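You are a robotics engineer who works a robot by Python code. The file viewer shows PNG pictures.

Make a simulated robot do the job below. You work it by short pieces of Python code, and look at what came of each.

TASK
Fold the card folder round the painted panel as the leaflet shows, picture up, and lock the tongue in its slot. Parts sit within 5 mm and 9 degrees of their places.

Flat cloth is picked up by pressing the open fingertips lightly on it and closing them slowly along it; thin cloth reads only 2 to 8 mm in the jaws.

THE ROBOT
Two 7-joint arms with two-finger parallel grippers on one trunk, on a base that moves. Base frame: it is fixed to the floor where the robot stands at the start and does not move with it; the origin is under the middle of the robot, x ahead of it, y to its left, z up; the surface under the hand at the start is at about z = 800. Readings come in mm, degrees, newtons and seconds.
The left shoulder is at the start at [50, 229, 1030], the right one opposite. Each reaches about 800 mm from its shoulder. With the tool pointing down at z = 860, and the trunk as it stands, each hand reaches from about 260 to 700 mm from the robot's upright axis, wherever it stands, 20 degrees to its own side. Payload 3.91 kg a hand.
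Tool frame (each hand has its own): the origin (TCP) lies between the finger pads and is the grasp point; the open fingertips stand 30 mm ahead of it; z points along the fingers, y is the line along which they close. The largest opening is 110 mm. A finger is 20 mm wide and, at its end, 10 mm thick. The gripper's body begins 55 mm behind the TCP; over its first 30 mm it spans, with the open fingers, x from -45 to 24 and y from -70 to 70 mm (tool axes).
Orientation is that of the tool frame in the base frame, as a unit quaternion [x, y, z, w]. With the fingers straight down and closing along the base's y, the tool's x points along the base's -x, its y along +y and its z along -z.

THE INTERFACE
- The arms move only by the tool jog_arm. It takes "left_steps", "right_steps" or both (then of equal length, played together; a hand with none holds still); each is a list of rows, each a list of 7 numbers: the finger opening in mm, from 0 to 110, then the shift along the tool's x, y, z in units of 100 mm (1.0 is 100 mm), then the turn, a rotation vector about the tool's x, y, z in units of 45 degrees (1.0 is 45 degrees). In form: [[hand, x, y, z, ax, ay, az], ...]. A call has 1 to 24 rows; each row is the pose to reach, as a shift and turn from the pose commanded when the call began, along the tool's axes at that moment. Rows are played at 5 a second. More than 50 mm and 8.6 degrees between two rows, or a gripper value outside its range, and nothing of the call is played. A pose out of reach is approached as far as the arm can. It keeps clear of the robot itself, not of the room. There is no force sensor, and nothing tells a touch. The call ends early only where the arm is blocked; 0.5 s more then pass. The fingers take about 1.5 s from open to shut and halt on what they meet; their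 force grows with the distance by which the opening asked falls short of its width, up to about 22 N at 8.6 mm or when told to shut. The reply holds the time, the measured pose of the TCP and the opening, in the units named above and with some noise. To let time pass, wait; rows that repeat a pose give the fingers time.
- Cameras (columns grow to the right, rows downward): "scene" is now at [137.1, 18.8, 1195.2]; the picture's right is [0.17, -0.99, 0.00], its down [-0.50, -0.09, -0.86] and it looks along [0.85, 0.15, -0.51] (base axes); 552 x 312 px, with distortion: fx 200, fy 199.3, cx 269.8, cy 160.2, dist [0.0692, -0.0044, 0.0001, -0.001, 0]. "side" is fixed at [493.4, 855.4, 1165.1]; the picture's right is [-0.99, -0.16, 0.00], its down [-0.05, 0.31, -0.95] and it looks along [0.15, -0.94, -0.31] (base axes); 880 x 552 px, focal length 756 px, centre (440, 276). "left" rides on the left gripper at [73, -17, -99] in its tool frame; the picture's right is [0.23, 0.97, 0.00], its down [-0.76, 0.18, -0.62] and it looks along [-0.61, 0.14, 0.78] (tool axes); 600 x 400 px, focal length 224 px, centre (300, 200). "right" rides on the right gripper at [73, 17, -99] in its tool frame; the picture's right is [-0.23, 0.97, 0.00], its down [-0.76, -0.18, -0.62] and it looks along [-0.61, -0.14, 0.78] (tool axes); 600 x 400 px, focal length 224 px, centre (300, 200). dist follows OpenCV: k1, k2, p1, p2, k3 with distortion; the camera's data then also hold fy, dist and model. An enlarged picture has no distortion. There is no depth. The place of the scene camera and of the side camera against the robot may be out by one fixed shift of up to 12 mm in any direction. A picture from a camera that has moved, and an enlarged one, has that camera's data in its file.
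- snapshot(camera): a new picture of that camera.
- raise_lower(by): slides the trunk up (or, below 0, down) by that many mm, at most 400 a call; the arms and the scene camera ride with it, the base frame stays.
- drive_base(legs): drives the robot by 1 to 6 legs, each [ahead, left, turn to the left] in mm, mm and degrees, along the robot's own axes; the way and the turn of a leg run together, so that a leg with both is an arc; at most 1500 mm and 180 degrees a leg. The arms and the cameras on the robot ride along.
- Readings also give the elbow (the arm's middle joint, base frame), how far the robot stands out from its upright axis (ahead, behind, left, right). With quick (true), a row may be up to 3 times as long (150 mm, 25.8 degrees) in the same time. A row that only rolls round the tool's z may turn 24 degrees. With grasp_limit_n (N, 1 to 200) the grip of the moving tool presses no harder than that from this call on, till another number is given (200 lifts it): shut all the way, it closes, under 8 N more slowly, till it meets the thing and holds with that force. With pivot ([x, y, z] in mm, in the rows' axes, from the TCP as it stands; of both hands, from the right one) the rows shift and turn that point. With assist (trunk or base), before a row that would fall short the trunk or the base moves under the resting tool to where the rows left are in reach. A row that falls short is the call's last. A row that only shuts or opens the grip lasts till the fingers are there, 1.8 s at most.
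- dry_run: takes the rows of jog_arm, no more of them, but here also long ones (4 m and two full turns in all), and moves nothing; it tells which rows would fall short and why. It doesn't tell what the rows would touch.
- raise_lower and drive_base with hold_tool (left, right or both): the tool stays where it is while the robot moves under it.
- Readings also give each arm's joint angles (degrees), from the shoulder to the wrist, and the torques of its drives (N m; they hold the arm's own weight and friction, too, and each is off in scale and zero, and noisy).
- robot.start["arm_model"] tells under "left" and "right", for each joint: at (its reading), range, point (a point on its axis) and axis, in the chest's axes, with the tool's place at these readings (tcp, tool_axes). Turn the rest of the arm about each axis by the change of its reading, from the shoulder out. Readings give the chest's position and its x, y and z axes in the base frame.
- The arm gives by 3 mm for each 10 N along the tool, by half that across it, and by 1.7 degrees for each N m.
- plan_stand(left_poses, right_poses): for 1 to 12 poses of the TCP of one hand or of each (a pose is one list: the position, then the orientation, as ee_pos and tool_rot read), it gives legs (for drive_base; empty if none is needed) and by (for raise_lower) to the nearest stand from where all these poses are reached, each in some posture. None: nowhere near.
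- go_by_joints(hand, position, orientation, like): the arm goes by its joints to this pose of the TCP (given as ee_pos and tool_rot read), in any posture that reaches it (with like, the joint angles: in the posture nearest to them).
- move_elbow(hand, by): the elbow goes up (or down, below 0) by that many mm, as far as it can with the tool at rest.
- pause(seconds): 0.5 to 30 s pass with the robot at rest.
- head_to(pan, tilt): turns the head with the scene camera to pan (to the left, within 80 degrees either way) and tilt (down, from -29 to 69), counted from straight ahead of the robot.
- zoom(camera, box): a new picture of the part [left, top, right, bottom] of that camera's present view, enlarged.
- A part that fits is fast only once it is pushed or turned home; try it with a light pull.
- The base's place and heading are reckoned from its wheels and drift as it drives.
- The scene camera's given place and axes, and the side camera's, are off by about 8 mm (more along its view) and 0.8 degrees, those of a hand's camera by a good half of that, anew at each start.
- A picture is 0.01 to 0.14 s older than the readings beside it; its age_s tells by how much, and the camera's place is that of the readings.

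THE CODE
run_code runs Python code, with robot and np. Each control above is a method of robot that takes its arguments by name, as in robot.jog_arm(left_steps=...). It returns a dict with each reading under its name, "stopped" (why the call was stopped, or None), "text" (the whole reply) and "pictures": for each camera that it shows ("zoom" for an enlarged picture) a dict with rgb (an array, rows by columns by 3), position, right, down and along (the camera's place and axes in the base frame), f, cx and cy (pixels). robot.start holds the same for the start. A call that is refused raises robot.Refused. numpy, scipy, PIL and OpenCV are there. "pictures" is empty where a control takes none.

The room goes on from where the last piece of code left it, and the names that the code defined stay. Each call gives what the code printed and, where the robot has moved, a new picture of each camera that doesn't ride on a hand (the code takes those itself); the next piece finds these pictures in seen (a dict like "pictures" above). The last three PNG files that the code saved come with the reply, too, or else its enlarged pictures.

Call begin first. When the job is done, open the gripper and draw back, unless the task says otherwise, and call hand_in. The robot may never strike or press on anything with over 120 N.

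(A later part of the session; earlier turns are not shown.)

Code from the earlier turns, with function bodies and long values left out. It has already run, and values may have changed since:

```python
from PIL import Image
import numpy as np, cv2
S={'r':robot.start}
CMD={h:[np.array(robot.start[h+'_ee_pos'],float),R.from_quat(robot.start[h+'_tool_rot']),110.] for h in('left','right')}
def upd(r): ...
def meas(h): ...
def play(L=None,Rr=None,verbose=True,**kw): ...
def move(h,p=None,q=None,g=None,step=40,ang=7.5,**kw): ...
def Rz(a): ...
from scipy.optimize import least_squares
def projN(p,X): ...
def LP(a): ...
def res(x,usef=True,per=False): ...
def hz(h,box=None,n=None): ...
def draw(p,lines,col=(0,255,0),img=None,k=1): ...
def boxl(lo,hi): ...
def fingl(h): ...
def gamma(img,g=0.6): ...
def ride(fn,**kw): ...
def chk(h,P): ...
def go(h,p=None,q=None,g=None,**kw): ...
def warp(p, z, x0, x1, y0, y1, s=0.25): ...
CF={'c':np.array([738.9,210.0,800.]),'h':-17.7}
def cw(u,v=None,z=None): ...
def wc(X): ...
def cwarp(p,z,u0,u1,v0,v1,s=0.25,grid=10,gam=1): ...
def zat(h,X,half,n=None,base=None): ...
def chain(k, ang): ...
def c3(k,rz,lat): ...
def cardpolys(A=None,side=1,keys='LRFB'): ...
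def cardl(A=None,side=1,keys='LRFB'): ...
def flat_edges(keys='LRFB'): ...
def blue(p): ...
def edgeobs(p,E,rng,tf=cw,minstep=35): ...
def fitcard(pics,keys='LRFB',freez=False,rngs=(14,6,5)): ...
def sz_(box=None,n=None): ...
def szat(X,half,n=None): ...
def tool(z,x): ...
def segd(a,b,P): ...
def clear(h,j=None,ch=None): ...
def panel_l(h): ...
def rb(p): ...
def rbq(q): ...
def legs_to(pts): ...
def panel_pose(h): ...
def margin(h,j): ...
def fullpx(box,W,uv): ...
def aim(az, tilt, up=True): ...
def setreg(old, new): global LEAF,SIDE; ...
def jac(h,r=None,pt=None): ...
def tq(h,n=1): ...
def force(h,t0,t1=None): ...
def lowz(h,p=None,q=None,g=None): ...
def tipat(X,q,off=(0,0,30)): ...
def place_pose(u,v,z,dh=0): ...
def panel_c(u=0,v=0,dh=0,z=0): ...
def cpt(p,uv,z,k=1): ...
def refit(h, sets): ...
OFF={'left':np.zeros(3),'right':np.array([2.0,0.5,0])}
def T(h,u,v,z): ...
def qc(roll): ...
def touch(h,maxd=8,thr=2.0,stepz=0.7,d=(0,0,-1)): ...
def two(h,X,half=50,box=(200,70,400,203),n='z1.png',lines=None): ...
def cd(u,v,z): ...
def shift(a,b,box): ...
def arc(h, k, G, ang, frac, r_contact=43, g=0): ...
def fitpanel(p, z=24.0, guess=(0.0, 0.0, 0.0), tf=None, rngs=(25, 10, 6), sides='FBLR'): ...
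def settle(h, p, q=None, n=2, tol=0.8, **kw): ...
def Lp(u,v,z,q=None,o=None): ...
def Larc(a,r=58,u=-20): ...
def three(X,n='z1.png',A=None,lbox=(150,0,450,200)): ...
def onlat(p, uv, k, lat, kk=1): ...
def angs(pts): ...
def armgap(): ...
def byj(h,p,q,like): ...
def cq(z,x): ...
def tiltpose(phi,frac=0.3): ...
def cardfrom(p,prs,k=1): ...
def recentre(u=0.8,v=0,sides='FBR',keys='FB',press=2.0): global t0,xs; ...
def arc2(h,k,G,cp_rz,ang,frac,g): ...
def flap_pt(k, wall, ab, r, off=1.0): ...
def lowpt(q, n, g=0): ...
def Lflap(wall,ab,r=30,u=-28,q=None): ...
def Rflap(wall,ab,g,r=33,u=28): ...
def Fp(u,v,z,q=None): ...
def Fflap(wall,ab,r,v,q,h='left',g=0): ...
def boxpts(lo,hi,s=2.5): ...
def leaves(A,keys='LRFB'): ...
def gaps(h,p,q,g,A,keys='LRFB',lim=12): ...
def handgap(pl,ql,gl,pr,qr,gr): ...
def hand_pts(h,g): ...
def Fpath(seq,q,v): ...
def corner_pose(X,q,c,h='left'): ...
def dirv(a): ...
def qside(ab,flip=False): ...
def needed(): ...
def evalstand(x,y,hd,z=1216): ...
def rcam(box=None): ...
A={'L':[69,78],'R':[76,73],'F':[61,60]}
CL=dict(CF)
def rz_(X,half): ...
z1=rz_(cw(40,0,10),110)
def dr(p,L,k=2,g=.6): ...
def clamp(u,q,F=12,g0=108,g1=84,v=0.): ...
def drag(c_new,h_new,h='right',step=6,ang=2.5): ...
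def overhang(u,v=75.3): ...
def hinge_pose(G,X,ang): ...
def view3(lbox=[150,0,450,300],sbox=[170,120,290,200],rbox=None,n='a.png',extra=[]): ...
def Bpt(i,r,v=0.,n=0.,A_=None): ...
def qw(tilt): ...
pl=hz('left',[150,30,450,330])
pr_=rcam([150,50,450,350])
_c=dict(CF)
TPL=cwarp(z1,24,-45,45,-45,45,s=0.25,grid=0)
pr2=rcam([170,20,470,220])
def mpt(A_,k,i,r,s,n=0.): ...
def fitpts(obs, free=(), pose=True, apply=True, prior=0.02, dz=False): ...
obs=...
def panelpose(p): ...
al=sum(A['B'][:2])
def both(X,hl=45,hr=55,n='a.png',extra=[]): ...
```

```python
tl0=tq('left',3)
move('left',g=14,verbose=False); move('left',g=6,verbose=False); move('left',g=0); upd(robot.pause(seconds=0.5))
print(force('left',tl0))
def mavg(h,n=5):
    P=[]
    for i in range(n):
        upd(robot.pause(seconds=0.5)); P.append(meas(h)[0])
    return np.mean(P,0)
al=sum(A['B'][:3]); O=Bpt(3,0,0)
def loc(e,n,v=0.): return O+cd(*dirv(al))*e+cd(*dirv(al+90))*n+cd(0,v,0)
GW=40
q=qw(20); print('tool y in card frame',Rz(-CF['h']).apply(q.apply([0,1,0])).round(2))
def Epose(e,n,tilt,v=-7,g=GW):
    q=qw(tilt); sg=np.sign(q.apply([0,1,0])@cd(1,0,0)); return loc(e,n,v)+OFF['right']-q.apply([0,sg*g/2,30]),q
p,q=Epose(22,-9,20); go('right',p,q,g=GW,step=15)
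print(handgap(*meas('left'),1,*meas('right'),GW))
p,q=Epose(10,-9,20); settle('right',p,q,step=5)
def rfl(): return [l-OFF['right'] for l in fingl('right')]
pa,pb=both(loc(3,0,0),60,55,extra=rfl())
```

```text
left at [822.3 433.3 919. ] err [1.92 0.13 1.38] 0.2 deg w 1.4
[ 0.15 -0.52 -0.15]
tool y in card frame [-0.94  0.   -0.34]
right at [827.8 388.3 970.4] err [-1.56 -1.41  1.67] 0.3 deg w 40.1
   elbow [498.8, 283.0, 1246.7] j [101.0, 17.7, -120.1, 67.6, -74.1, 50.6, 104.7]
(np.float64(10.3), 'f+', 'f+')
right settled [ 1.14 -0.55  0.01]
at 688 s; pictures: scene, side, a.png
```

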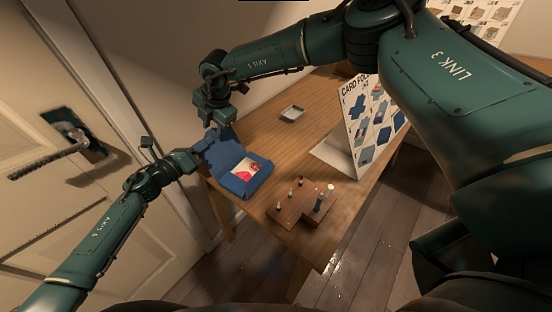

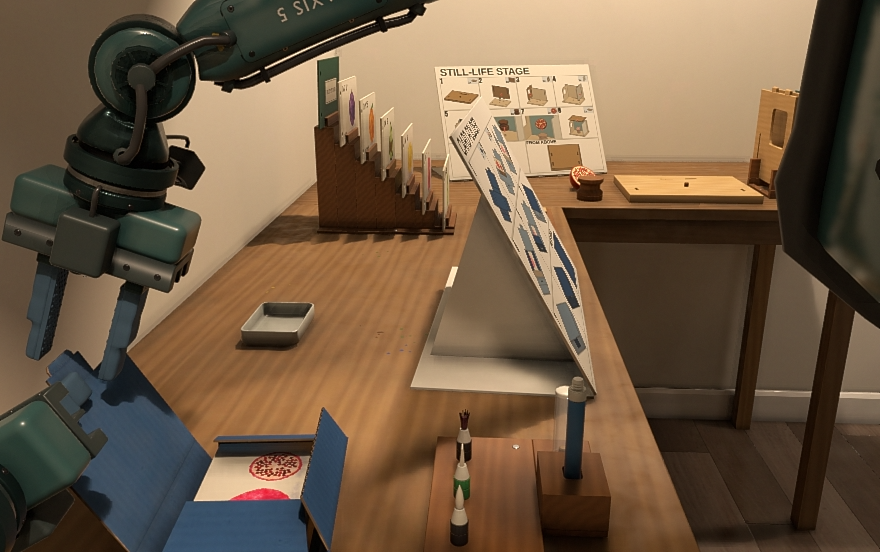

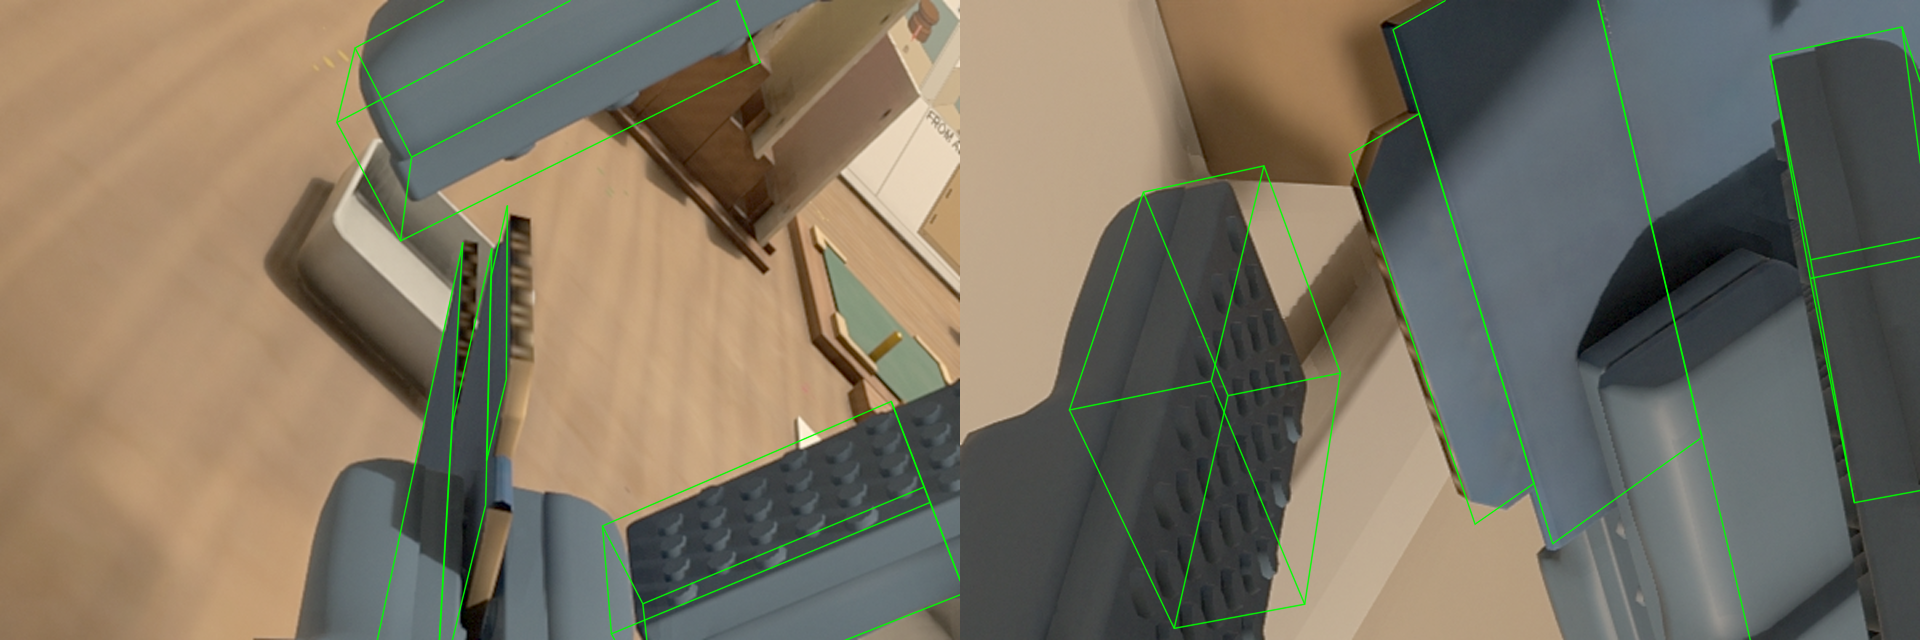

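```python
def u2(a): return np.array([np.cos(np.radians(a)),np.sin(np.radians(a))])
def Pend(phi): return 6.7*u2(phi)-u2(phi+90)
def Eerr():
    p,q=meas('right'); sg=np.sign(q.apply([0,1,0])@cd(1,0,0)); X=p+q.apply([0,sg*GW/2,30])-OFF['right']-O
    return np.array([X@cd(*dirv(al)),X@cd(*dirv(al+90)),X@cd(0,1,0)])
def Lloc():
    X=meas('left')[0]-O; return np.array([X@cd(*dirv(al)),X@cd(*dirv(al+90)),X@cd(0,1,0)])
p,q=Epose(4.5,-7,20); settle('right',p,q,step=4); COR=CMD['right'][0]-p; print('cor',COR,Eerr(),Lloc())
tr0=tq('right',3); tl0=tq('left',3)
def Ego(seq):
    P=[]
    for e,n,t in seq:
        p,q=Epose(e,n,t); P.append((p+COR,q,GW))
    play(None,P,verbose=False); F=force('right',tr0,tq('right',2)); FL=force('left',tl0,tq('left',2))
    en=lambda F:np.round([F@cd(*dirv(al)),F@cd(*dirv(al+90))],1)
    print('cmd',np.round(seq[-1],1),'E',Eerr().round(1),'L',Lloc().round(1),'F',en(F),'FL',en(FL))
Ego([(4.5,-5,20),(4.5,-3.5,20),(4.4,-1.5,20)])
Ego([(4,0.5,20),(3.3,2.3,20)])
Ego([(2.3,3.5,20),(1.0,4.7,20)])
pa,pb=both(loc(3,0,0),45,45)
```

```text
right settled [0.4  0.19 0.  ]
cor [ 0.35  0.49 -0.91] [ 4.41 -6.65 -7.1 ] [-16.1   -0.62  37.54]
cmd [ 4.4 -1.5 20. ] E [ 5.  -1.1 -6.4] L [-16.1  -0.6  37.5] F [0.2 0.9] FL [-0.  -0.1]
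cmd [ 3.3  2.3 20. ] E [ 3.6  2.5 -7.8] L [-17.1   2.1  37.9] F [ 1.  -1.2] FL [-0.9  2.5]
cmd [ 1.   4.7 20. ] E [ 2.1  5.  -6. ] L [-17.4   2.5  37.8] F [ 3. -3.] FL [-1.5  3. ]
at 697 s; pictures: scene, side, a.png
```

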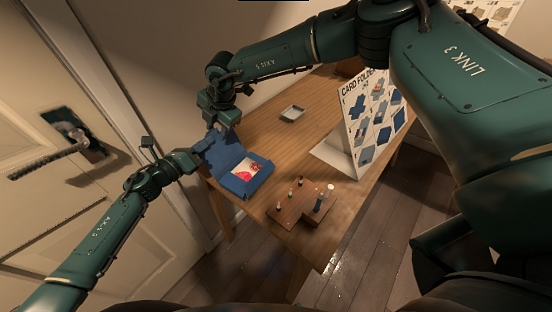

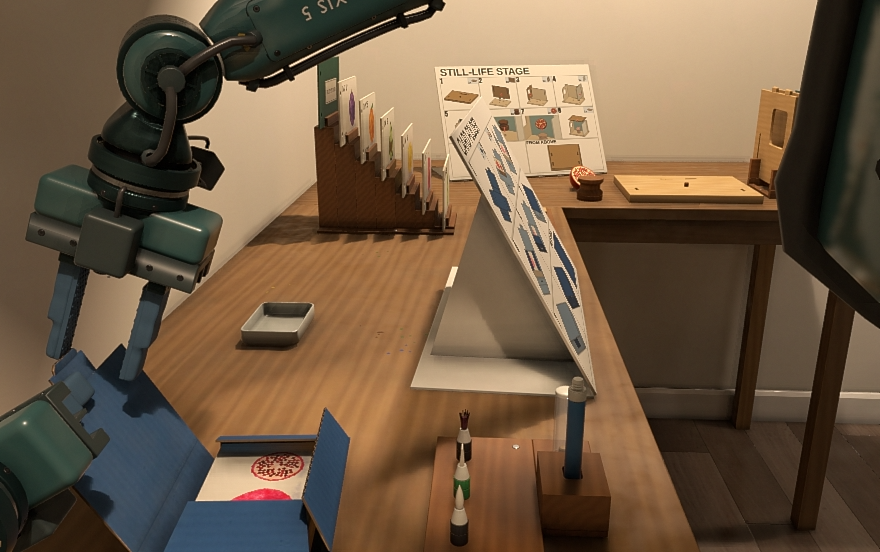

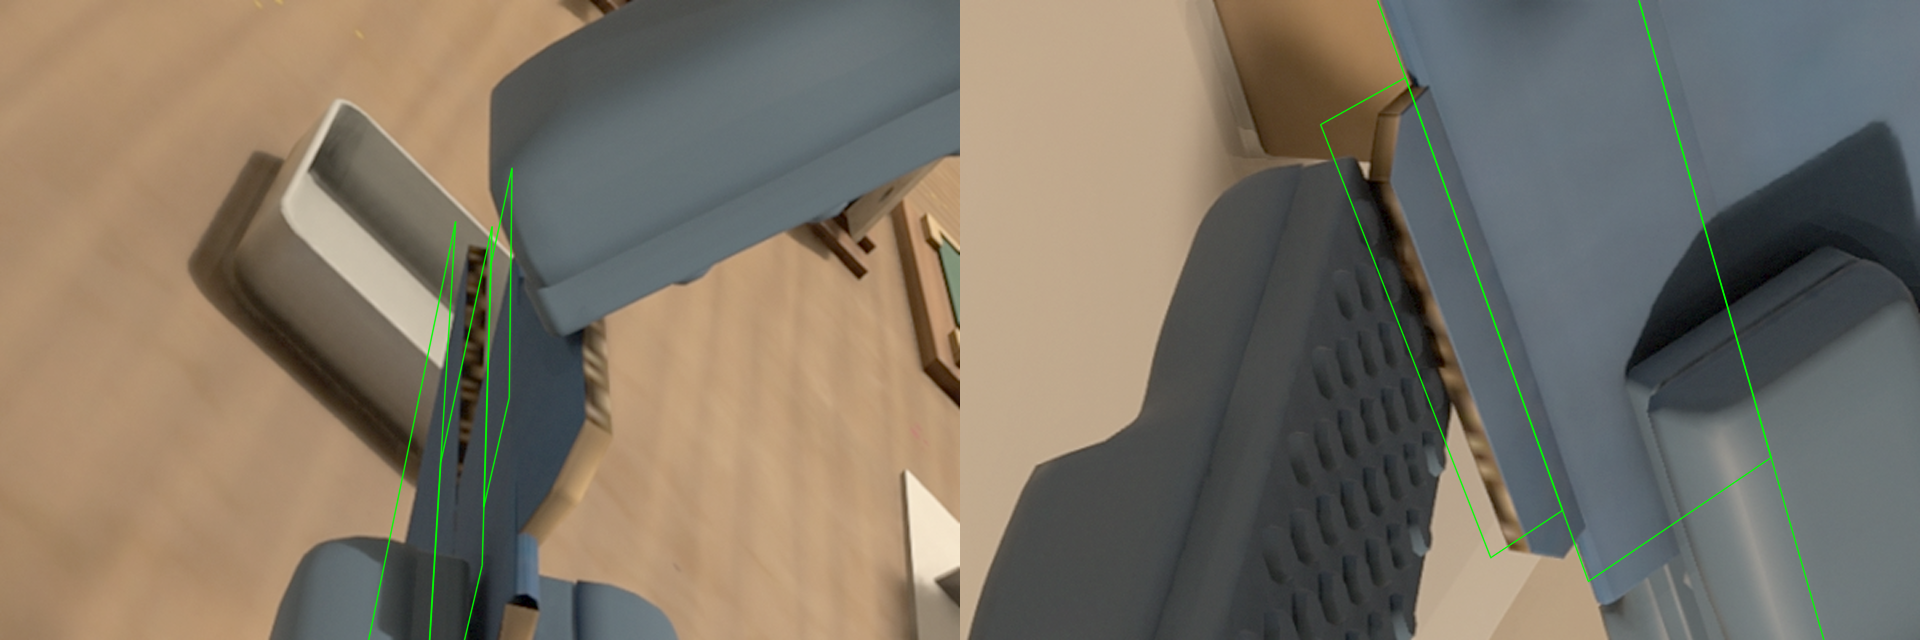

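```python
Ego([(0.2,5.8,20),(-0.3,6.0,25),(-1.0,6.0,30),(-1.6,5.8,35)])
Ego([(-2.2,5.5,40),(-2.8,5.1,45),(-3.4,4.6,50),(-3.6,4.4,52)])
print(handgap(*meas('left'),1,*meas('right'),GW),gaps('right',*meas('right'),GW,A,'B'))
pa,pb=both(loc(3,0,0),45,45)
```

```text
cmd [-1.6  5.8 35. ] E [-0.7  5.2 -7.7] L [-17.7  -0.4  37.2] F [4.6 2.4] FL [-3.4  0.4]
cmd [-3.6  4.4 52. ] E [-1.7  4.  -7.7] L [-17.7  -0.4  37.1] F [ 3.6 -6.6] FL [-3.7  0.6]
(np.float64(7.8), 'f+', 'f-') {'f+:B1': (7.9, 'r82', 's3', 't9'), 'f-:B2': (2.7, 'r19', 's2', 't4'), 'f-:B3': (2.0, 'r6', 's2', 't3')}
at 701 s; pictures: scene, side, a.png
```

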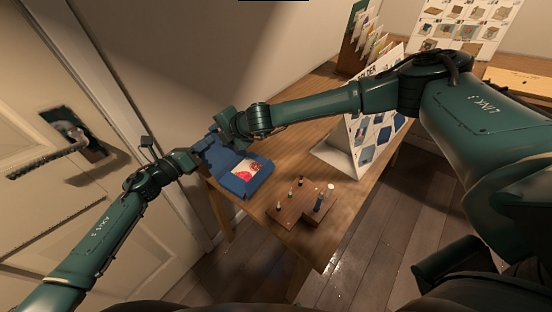

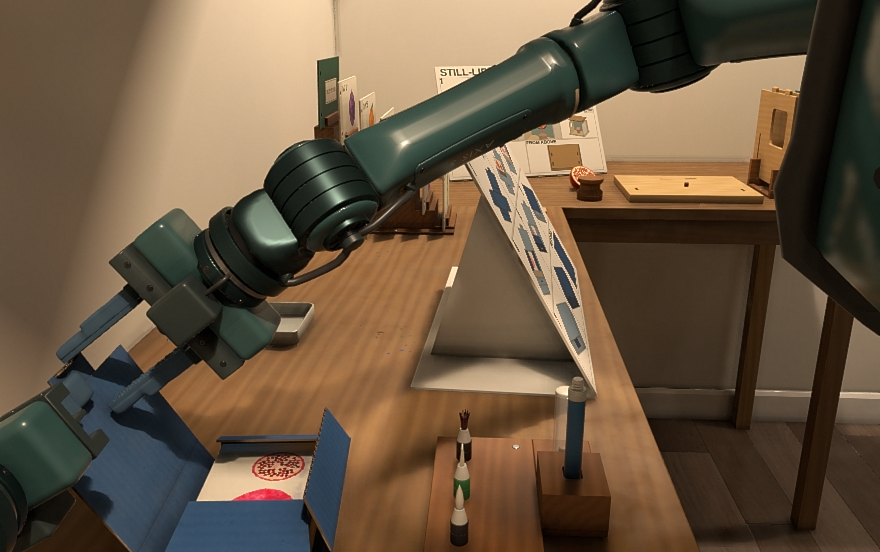

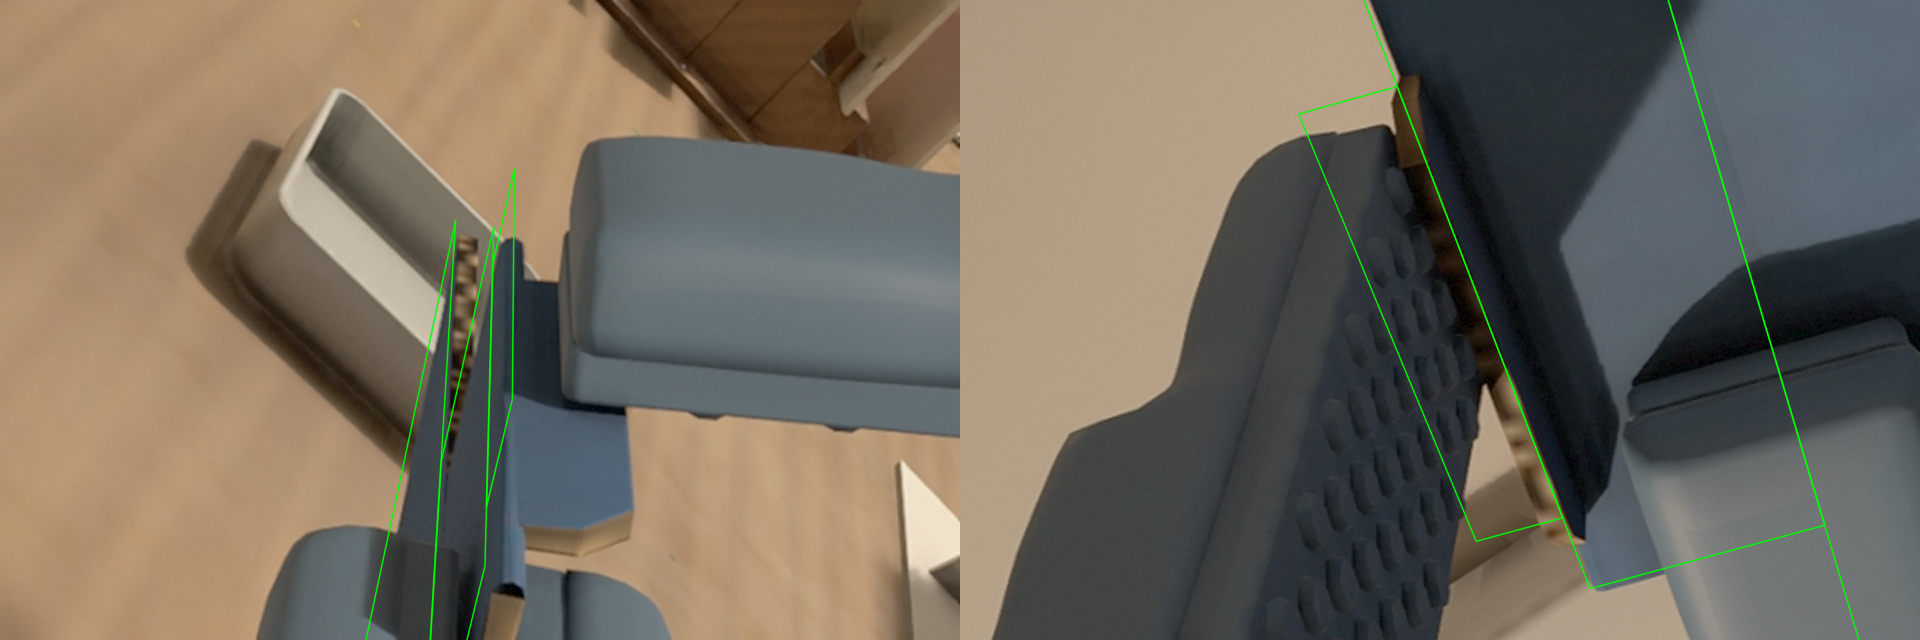

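```python
L0=np.array([-16.1,-0.6,37.5])
def tipview(phis,n='a.png',hl=32,hr=36,dl=(0,1.5,0),drr=(0,0,0)):
    sh=Lloc()-L0; S_=cd(*dirv(al))*sh[0]+cd(*dirv(al+90))*sh[1]
    a=zat('left',loc(0,2,10)+S_,hl); b=rz_(loc(0,2,-8)+S_,hr); ims=[]
    for p,d in((a,dl),(b,drr)):
        im=dr(p,[],1.6,.55)
        for phi,col in zip(phis,[(0,255,0),(255,255,0),(255,0,0)]):
            pts=[(0,0,18.2),(3.7,0,18.2),(6.7,0,15.2),(6.7,0,-15.2),(3.7,0,-18.2),(0,0,-18.2),(0,0,18.2)]
            ln=[loc(*(r*u2(phi)-u2(phi+90)+d[:2]),v+d[2])+S_ for r,_,v in pts]
            im=draw(p,[np.array(ln)],col=col,img=im,k=1.6)
        ims.append(im)
    Image.fromarray(np.hstack(ims)).save(n); return a,b
Ego([(-5,4.5,52),(-6.5,4.5,52)])
Ego([(-7.5,4.5,52),(-8.5,4.5,52)])
pa,pb=tipview([100,120,140])
```

```text
cmd [-6.5  4.5 52. ] E [-3.7  4.2 -6.6] L [-17.6  -0.5  37.2] F [ 5.3 -9.3] FL [-3.8  0.2]
cmd [-8.5  4.5 52. ] E [-6.8  7.7 -7.5] L [-17.6  -1.   37.2] F [ 4.4 -9.4] FL [-3.6 -2.1]
at 705 s; pictures: scene, side, a.png
```

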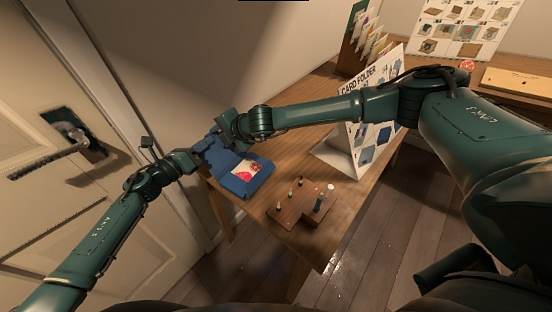

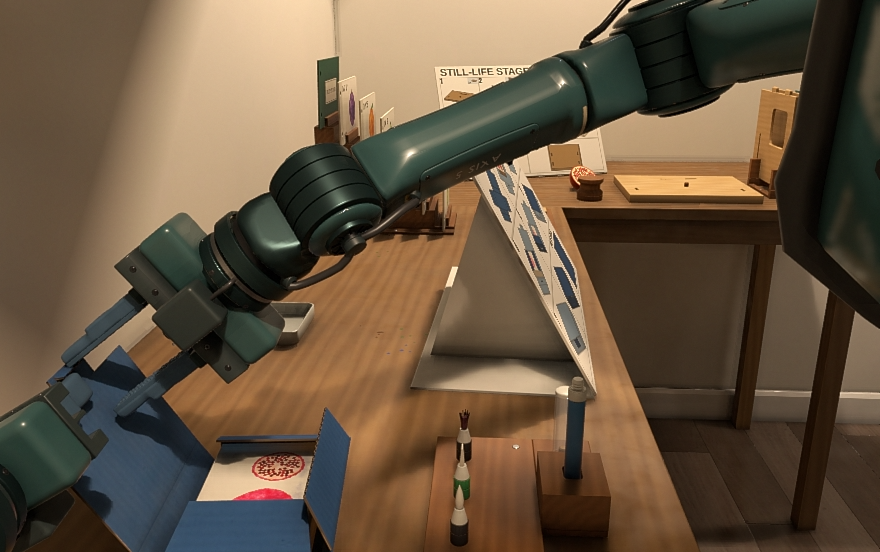

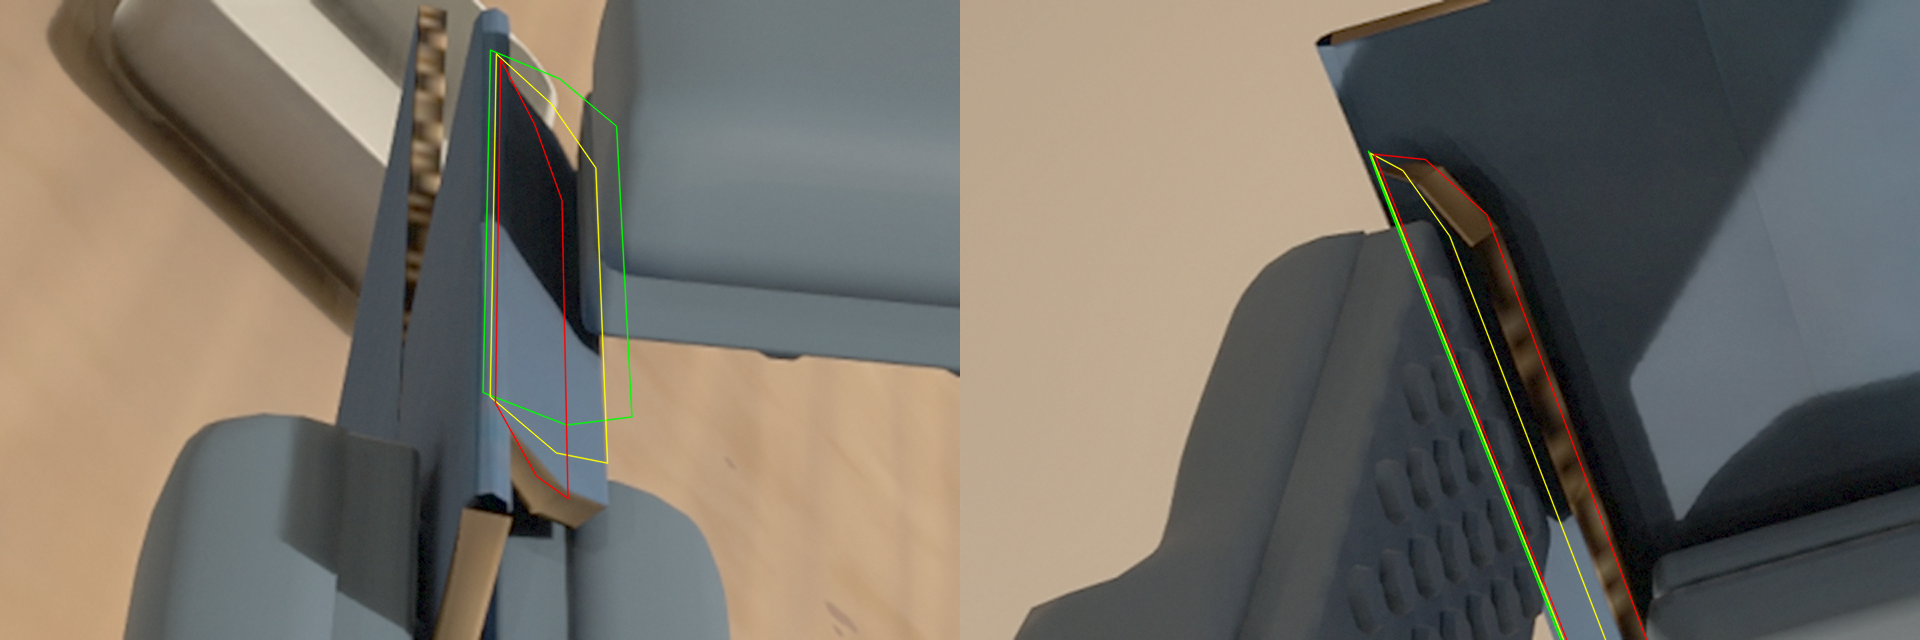

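```python
print(clear('right'),S['r']['right_joint angles'])
Ego([(-6,6,52),(-3,8,52),(1,10,52),(5,12,50),(8,12,46),(10,12,40)])
print(clear('right'),S['r']['right_joint angles'])
pa,pb=tipview([80,95,110],dl=(-1,2.0,0))
```

```text
{'upper': 152, 'fore': 115, 'wrist': 181, 'body': 251, 'cam': 182, 'camz': 953, 'elbow': array([ 409.,  200., 1140.])} [78.1, 40.2, -100.5, 94.9, -143.8, 30.8, 145.3]
cmd [10 12 40] E [10.3 12.4 -6.3] L [-18.    1.3  37.6] F [-0.3 -2.6] FL [-0.3 -0.1]
{'upper': 158, 'fore': 129, 'wrist': 198, 'body': 244, 'cam': 183, 'camz': 996, 'elbow': array([ 434.,  211., 1186.])} [89.2, 35.7, -105.7, 91.0, -115.5, 38.9, 128.6]
at 707 s; pictures: scene, side, a.png
```

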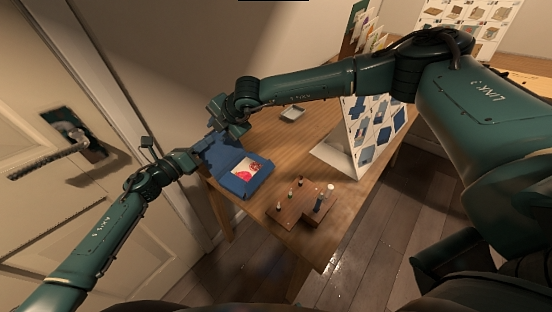

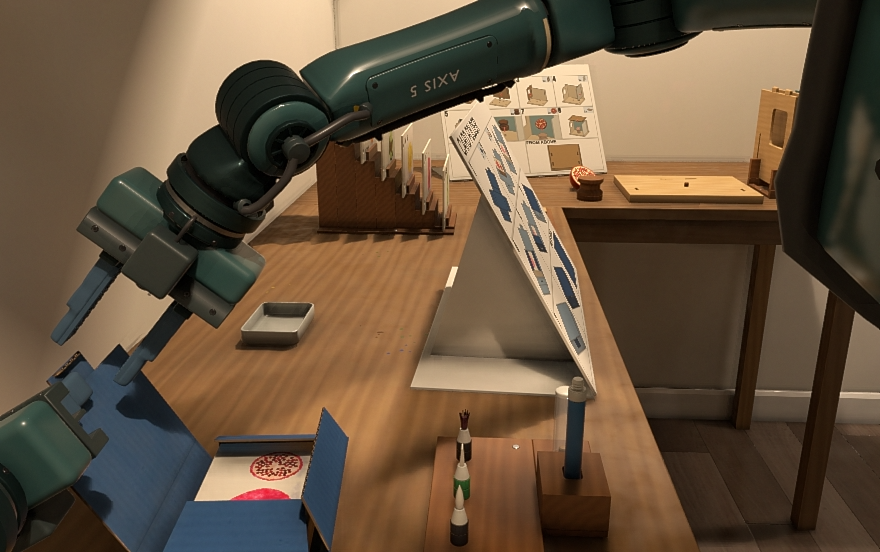

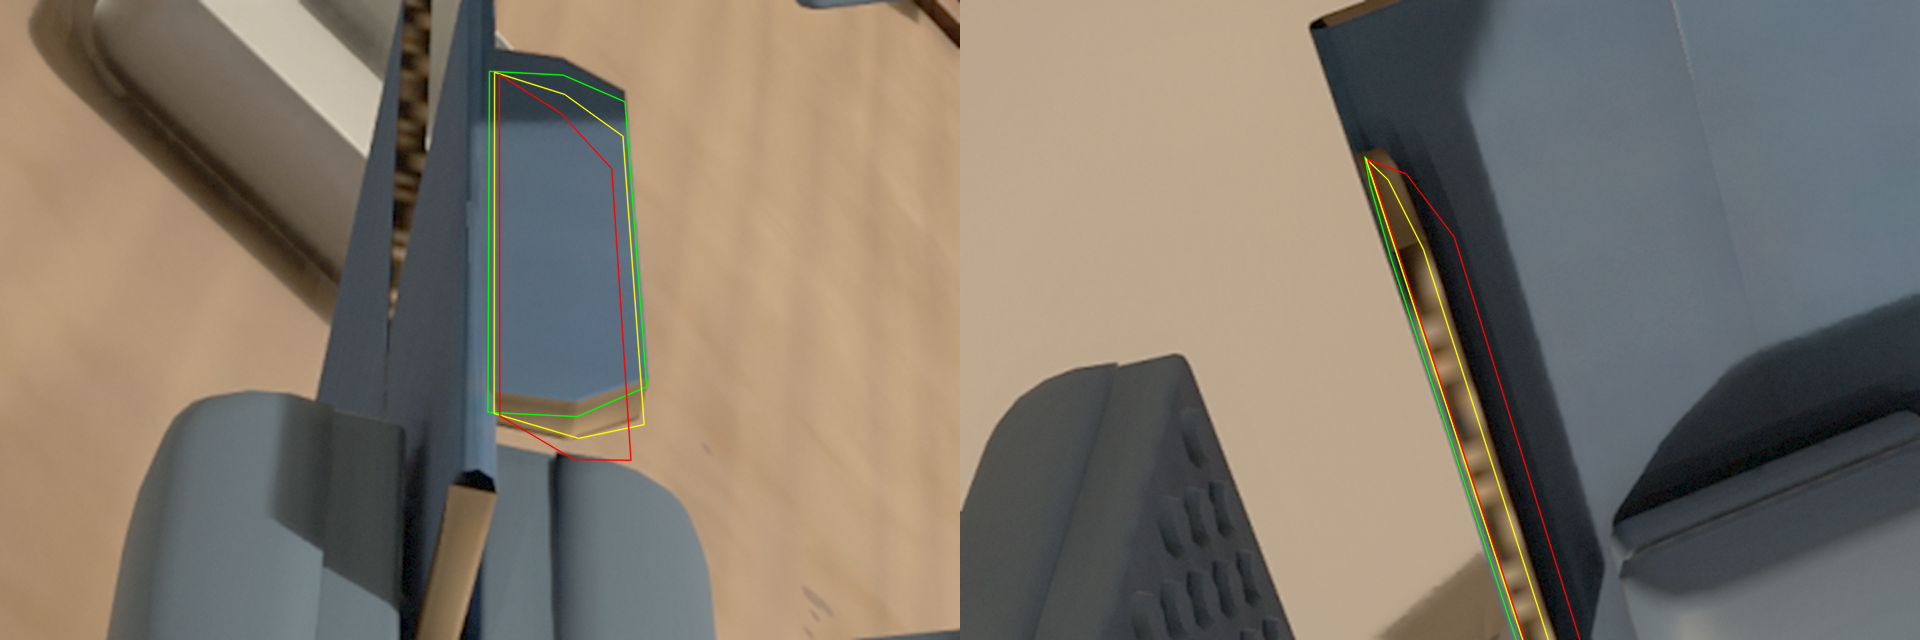

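```python
L0=Lloc()+[0.0,0,0]; O=O+cd(*dirv(al))*(-1.9)+cd(*dirv(al+90))*1.9; L0=Lloc()
p,q=Epose(6,4,40); settle('right',p,q,step=4); COR=CMD['right'][0]-p; print('cor',COR,Eerr(),Lloc())
tr0=tq('right',3); tl0=tq('left',3)
Ego([(3,3.8,40),(1,3.6,40)])
Ego([(-1,3.4,40),(-3,3.0,40)])
Ego([(-4,2.4,40),(-5,1.6,40)])
pa,pb=tipview([110,125,140],dl=(0,2.0,0))
```

```text
right settled [ 0.25 -0.59 -0.18]
cor [0. 0. 0.] [ 6.09  4.21 -6.2 ] [-16.06  -0.56  37.64]
cmd [ 1.   3.6 40. ] E [ 2.6  4.4 -6.3] L [-16.1  -0.6  37.6] F [-0.5 -1.5] FL [ 0.  -0.1]
cmd [-3.  3. 40.] E [-1.4  5.4 -7.7] L [-16.2  -0.7  37.7] F [ 2.3 -0.6] FL [-0.4 -0.8]
cmd [-5.   1.6 40. ] E [-1.1  4.  -6.1] L [-16.3  -1.   37.8] F [3.2 1.4] FL [-1. -2.]
at 715 s; pictures: scene, side, a.png
```

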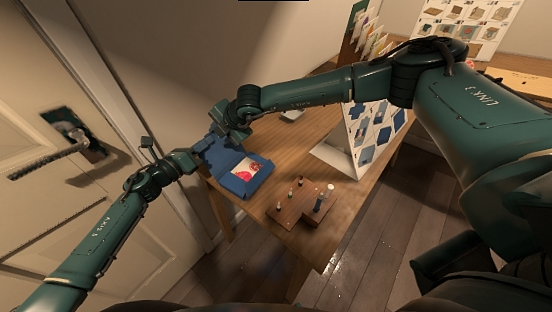

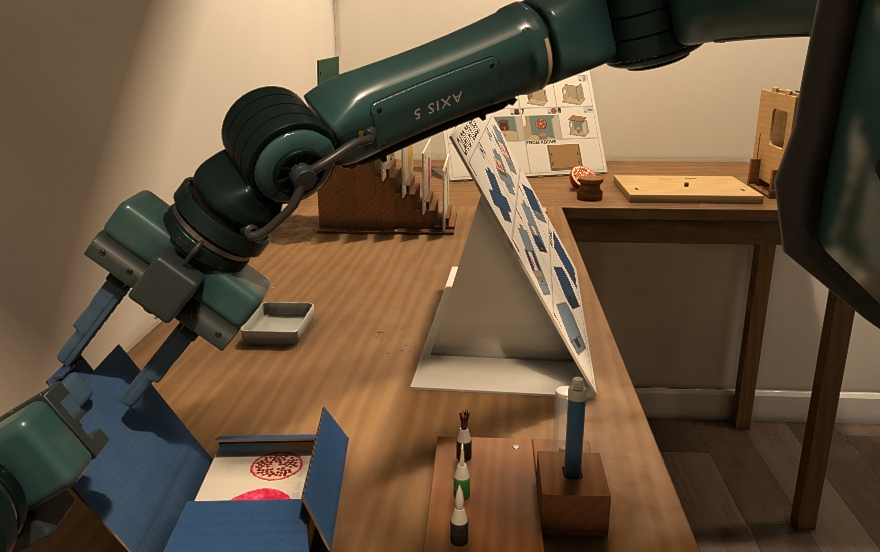

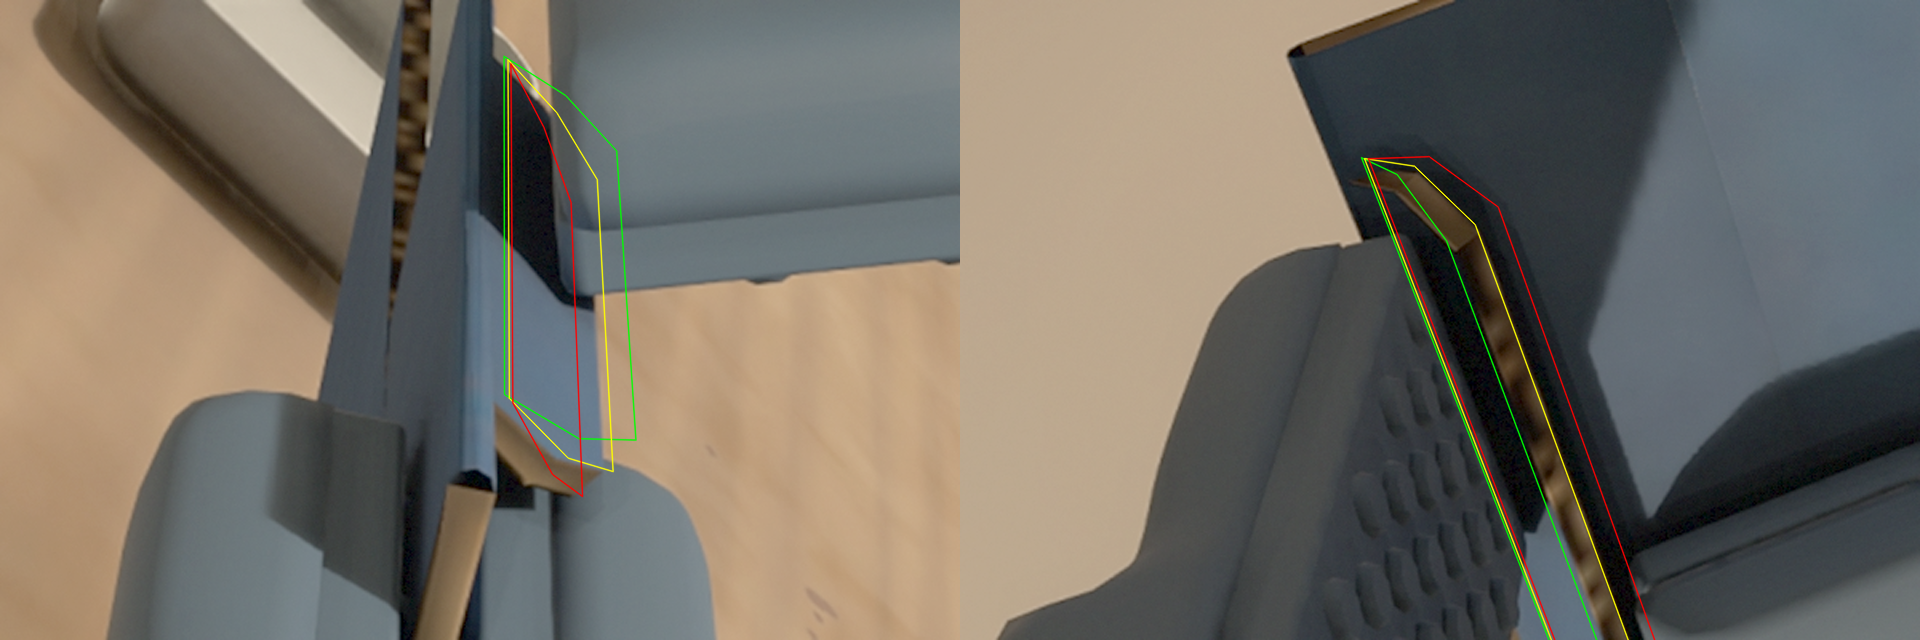

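```python
Ego([(-6,0.5,40),(-7,-0.7,40)])
Ego([(-7.5,-1.8,40)])
pa,pb=tipview([125,140,155],dl=(0,1.2,0),drr=(0,0,1.5))
```

```text
cmd [-7.  -0.7 40. ] E [-4.9  2.6 -7.3] L [-17.2  -2.7  37.4] F [3.5 3.3] FL [-2.1 -4. ]
cmd [-7.5 -1.8 40. ] E [-5.   2.  -6.8] L [-17.3  -3.3  37.7] F [4.2 4.1] FL [-2.3 -5. ]
at 719 s; pictures: scene, side, a.png
```

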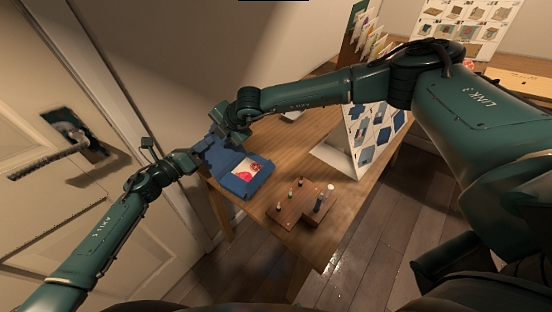

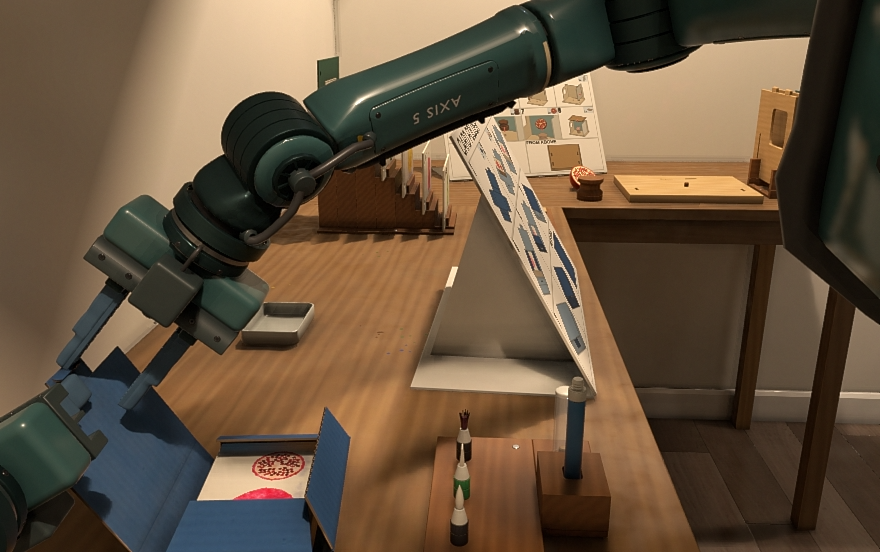

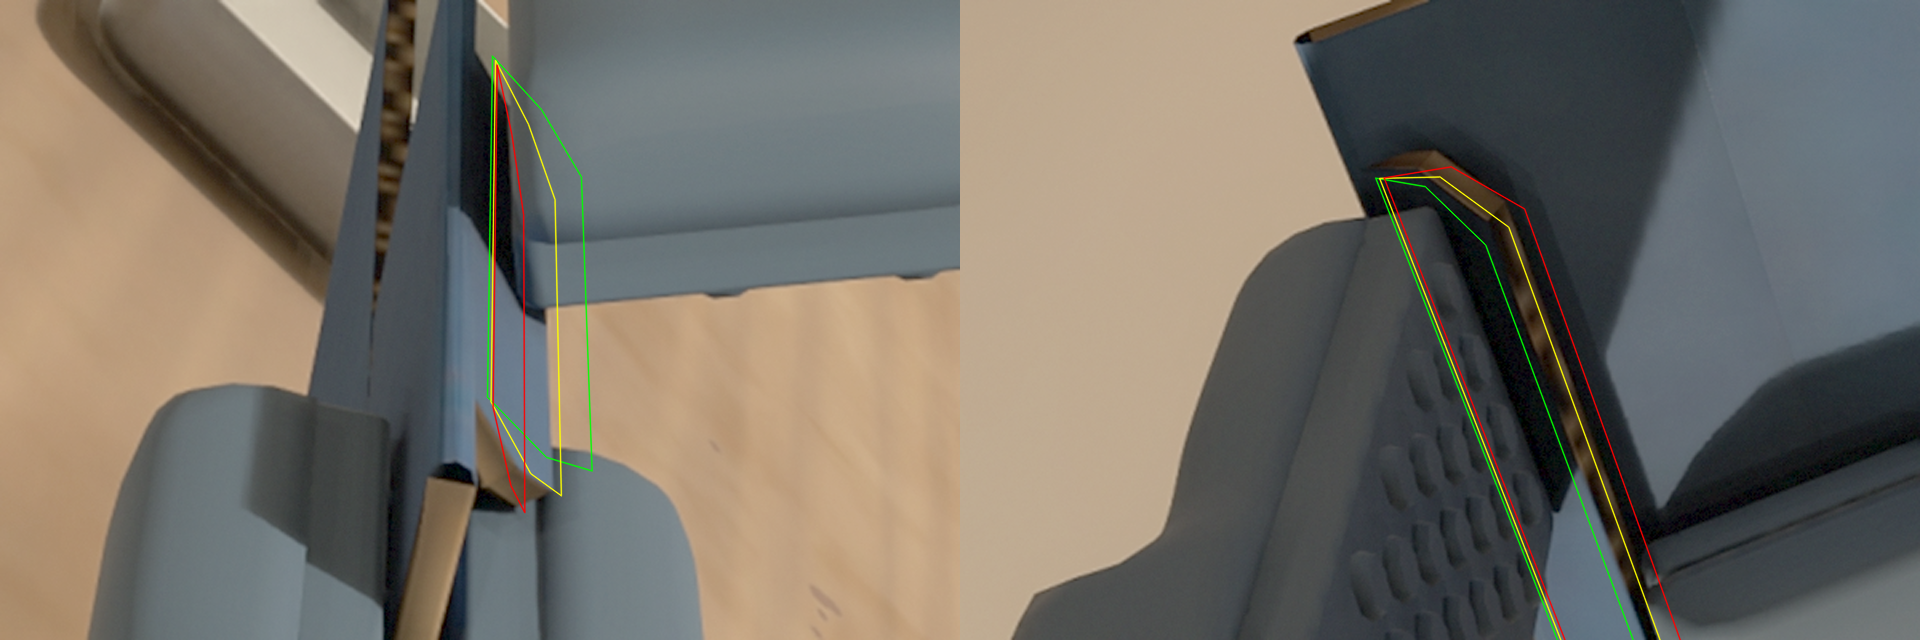

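```python
Ego([(-8,-2.5,40)])
Ego([(-6,1,40),(-3,5,40),(1,9,40),(6,12,40),(12,14,38)])
pa,pb=tipview([85,95,105],dl=(1,1.6,0),drr=(0,0,1))
```

```text
cmd [-8.  -2.5 40. ] E [-4.9  1.  -6.6] L [-16.5  -2.8  38.7] F [5.2 4.2] FL [-2.5 -5.8]
cmd [12 14 38] E [12.7 15.4 -7.3] L [-16.   -0.9  36.7] F [0.2 0.6] FL [ 0.1 -0. ]
at 723 s; pictures: scene, side, a.png
```

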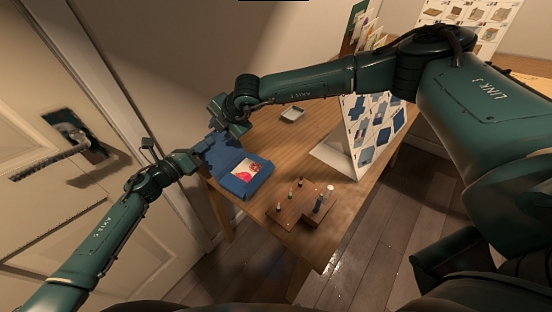

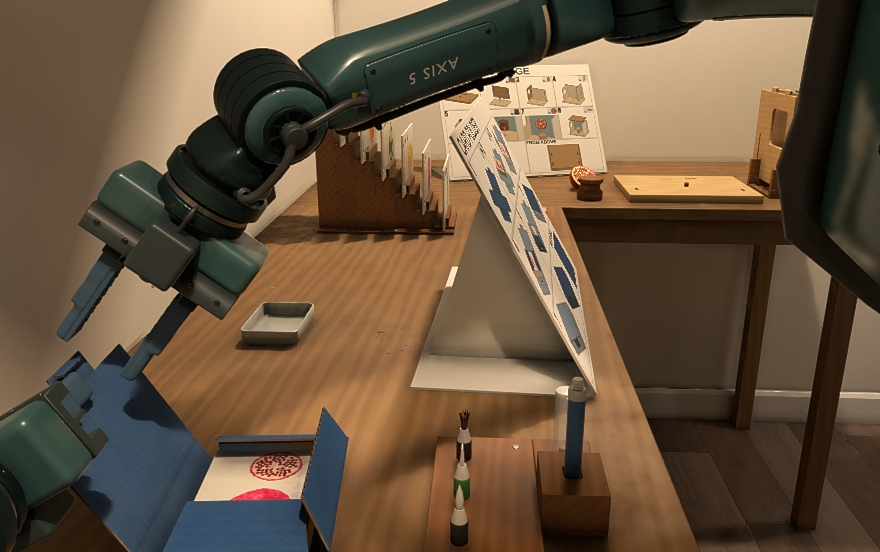

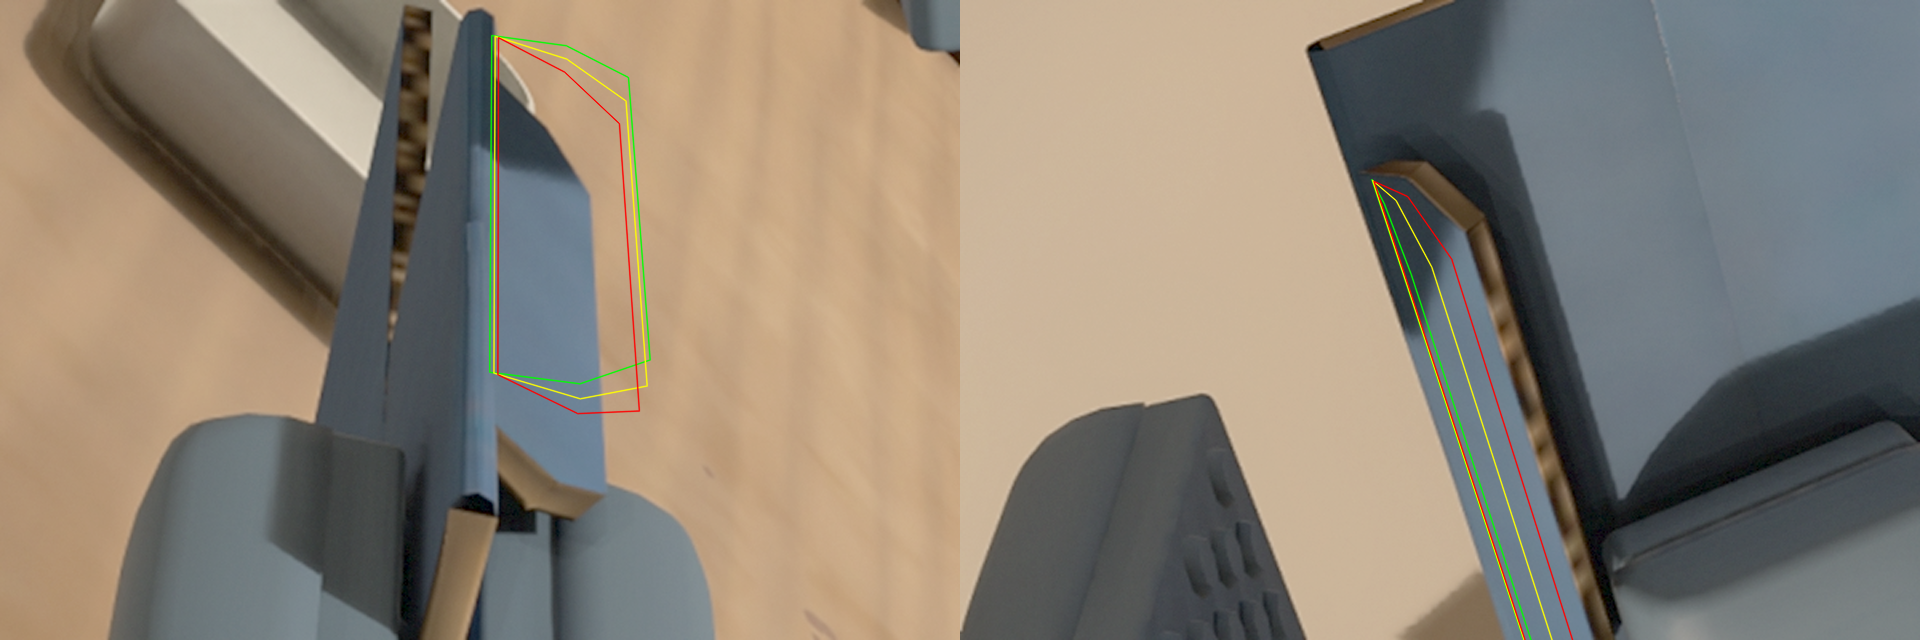

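```python
SG=-1
def Epose(e,n,tilt,v=-7,g=GW):
    q=qw(tilt); sg=SG*np.sign(q.apply([0,1,0])@cd(1,0,0)); return loc(e,n,v)+OFF['right']-q.apply([0,sg*g/2,30]),q
def Eerr():
    p,q=meas('right'); sg=SG*np.sign(q.apply([0,1,0])@cd(1,0,0)); X=p+q.apply([0,sg*GW/2,30])-OFF['right']-O
    return np.array([X@cd(*dirv(al)),X@cd(*dirv(al+90)),X@cd(0,1,0)])
print(Eerr())
p,q=Epose(-11,20,48); go('right',p,q,step=8)
p,q=Epose(-10,9,48); settle('right',p,q,step=4); COR=CMD['right'][0]-p
tr0=tq('right',3); tl0=tq('left',3)
Ego([(-10,6,48),(-10,3.5,48)])
Ego([(-7.5,3.5,48),(-6,3.5,48)])
print(clear('right'))
pa,pb=tipview([90,105,120],dl=(-1.5,1.6,0),drr=(0,0,1),hl=40,hr=50)
```

```text
[-24.59  29.79  -7.34]
right at [804.8 384.3 968.5] err [-0.75 -0.83  0.42] 0.4 deg w 40.2
   elbow [422.1, 199.7, 1176.7] j [85.9, 38.4, -103.3, 93.9, -128.3, 34.0, 136.9]
right settled [ 1.34  2.01 -2.07]
cmd [-10.    3.5  48. ] E [-10.6   4.2  -7.8] L [-16.   -0.9  36.6] F [-0.1  0.6] FL [-0.2  0.2]
cmd [-6.   3.5 48. ] E [-6.1  5.2 -6.2] L [-16.   -0.9  36.6] F [0.  2.1] FL [-0.2  0.2]
{'upper': 153, 'fore': 125, 'wrist': 196, 'body': 256, 'cam': 193, 'camz': 992, 'elbow': array([ 436.,  214., 1179.])}
at 731 s; pictures: scene, side, a.png
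```

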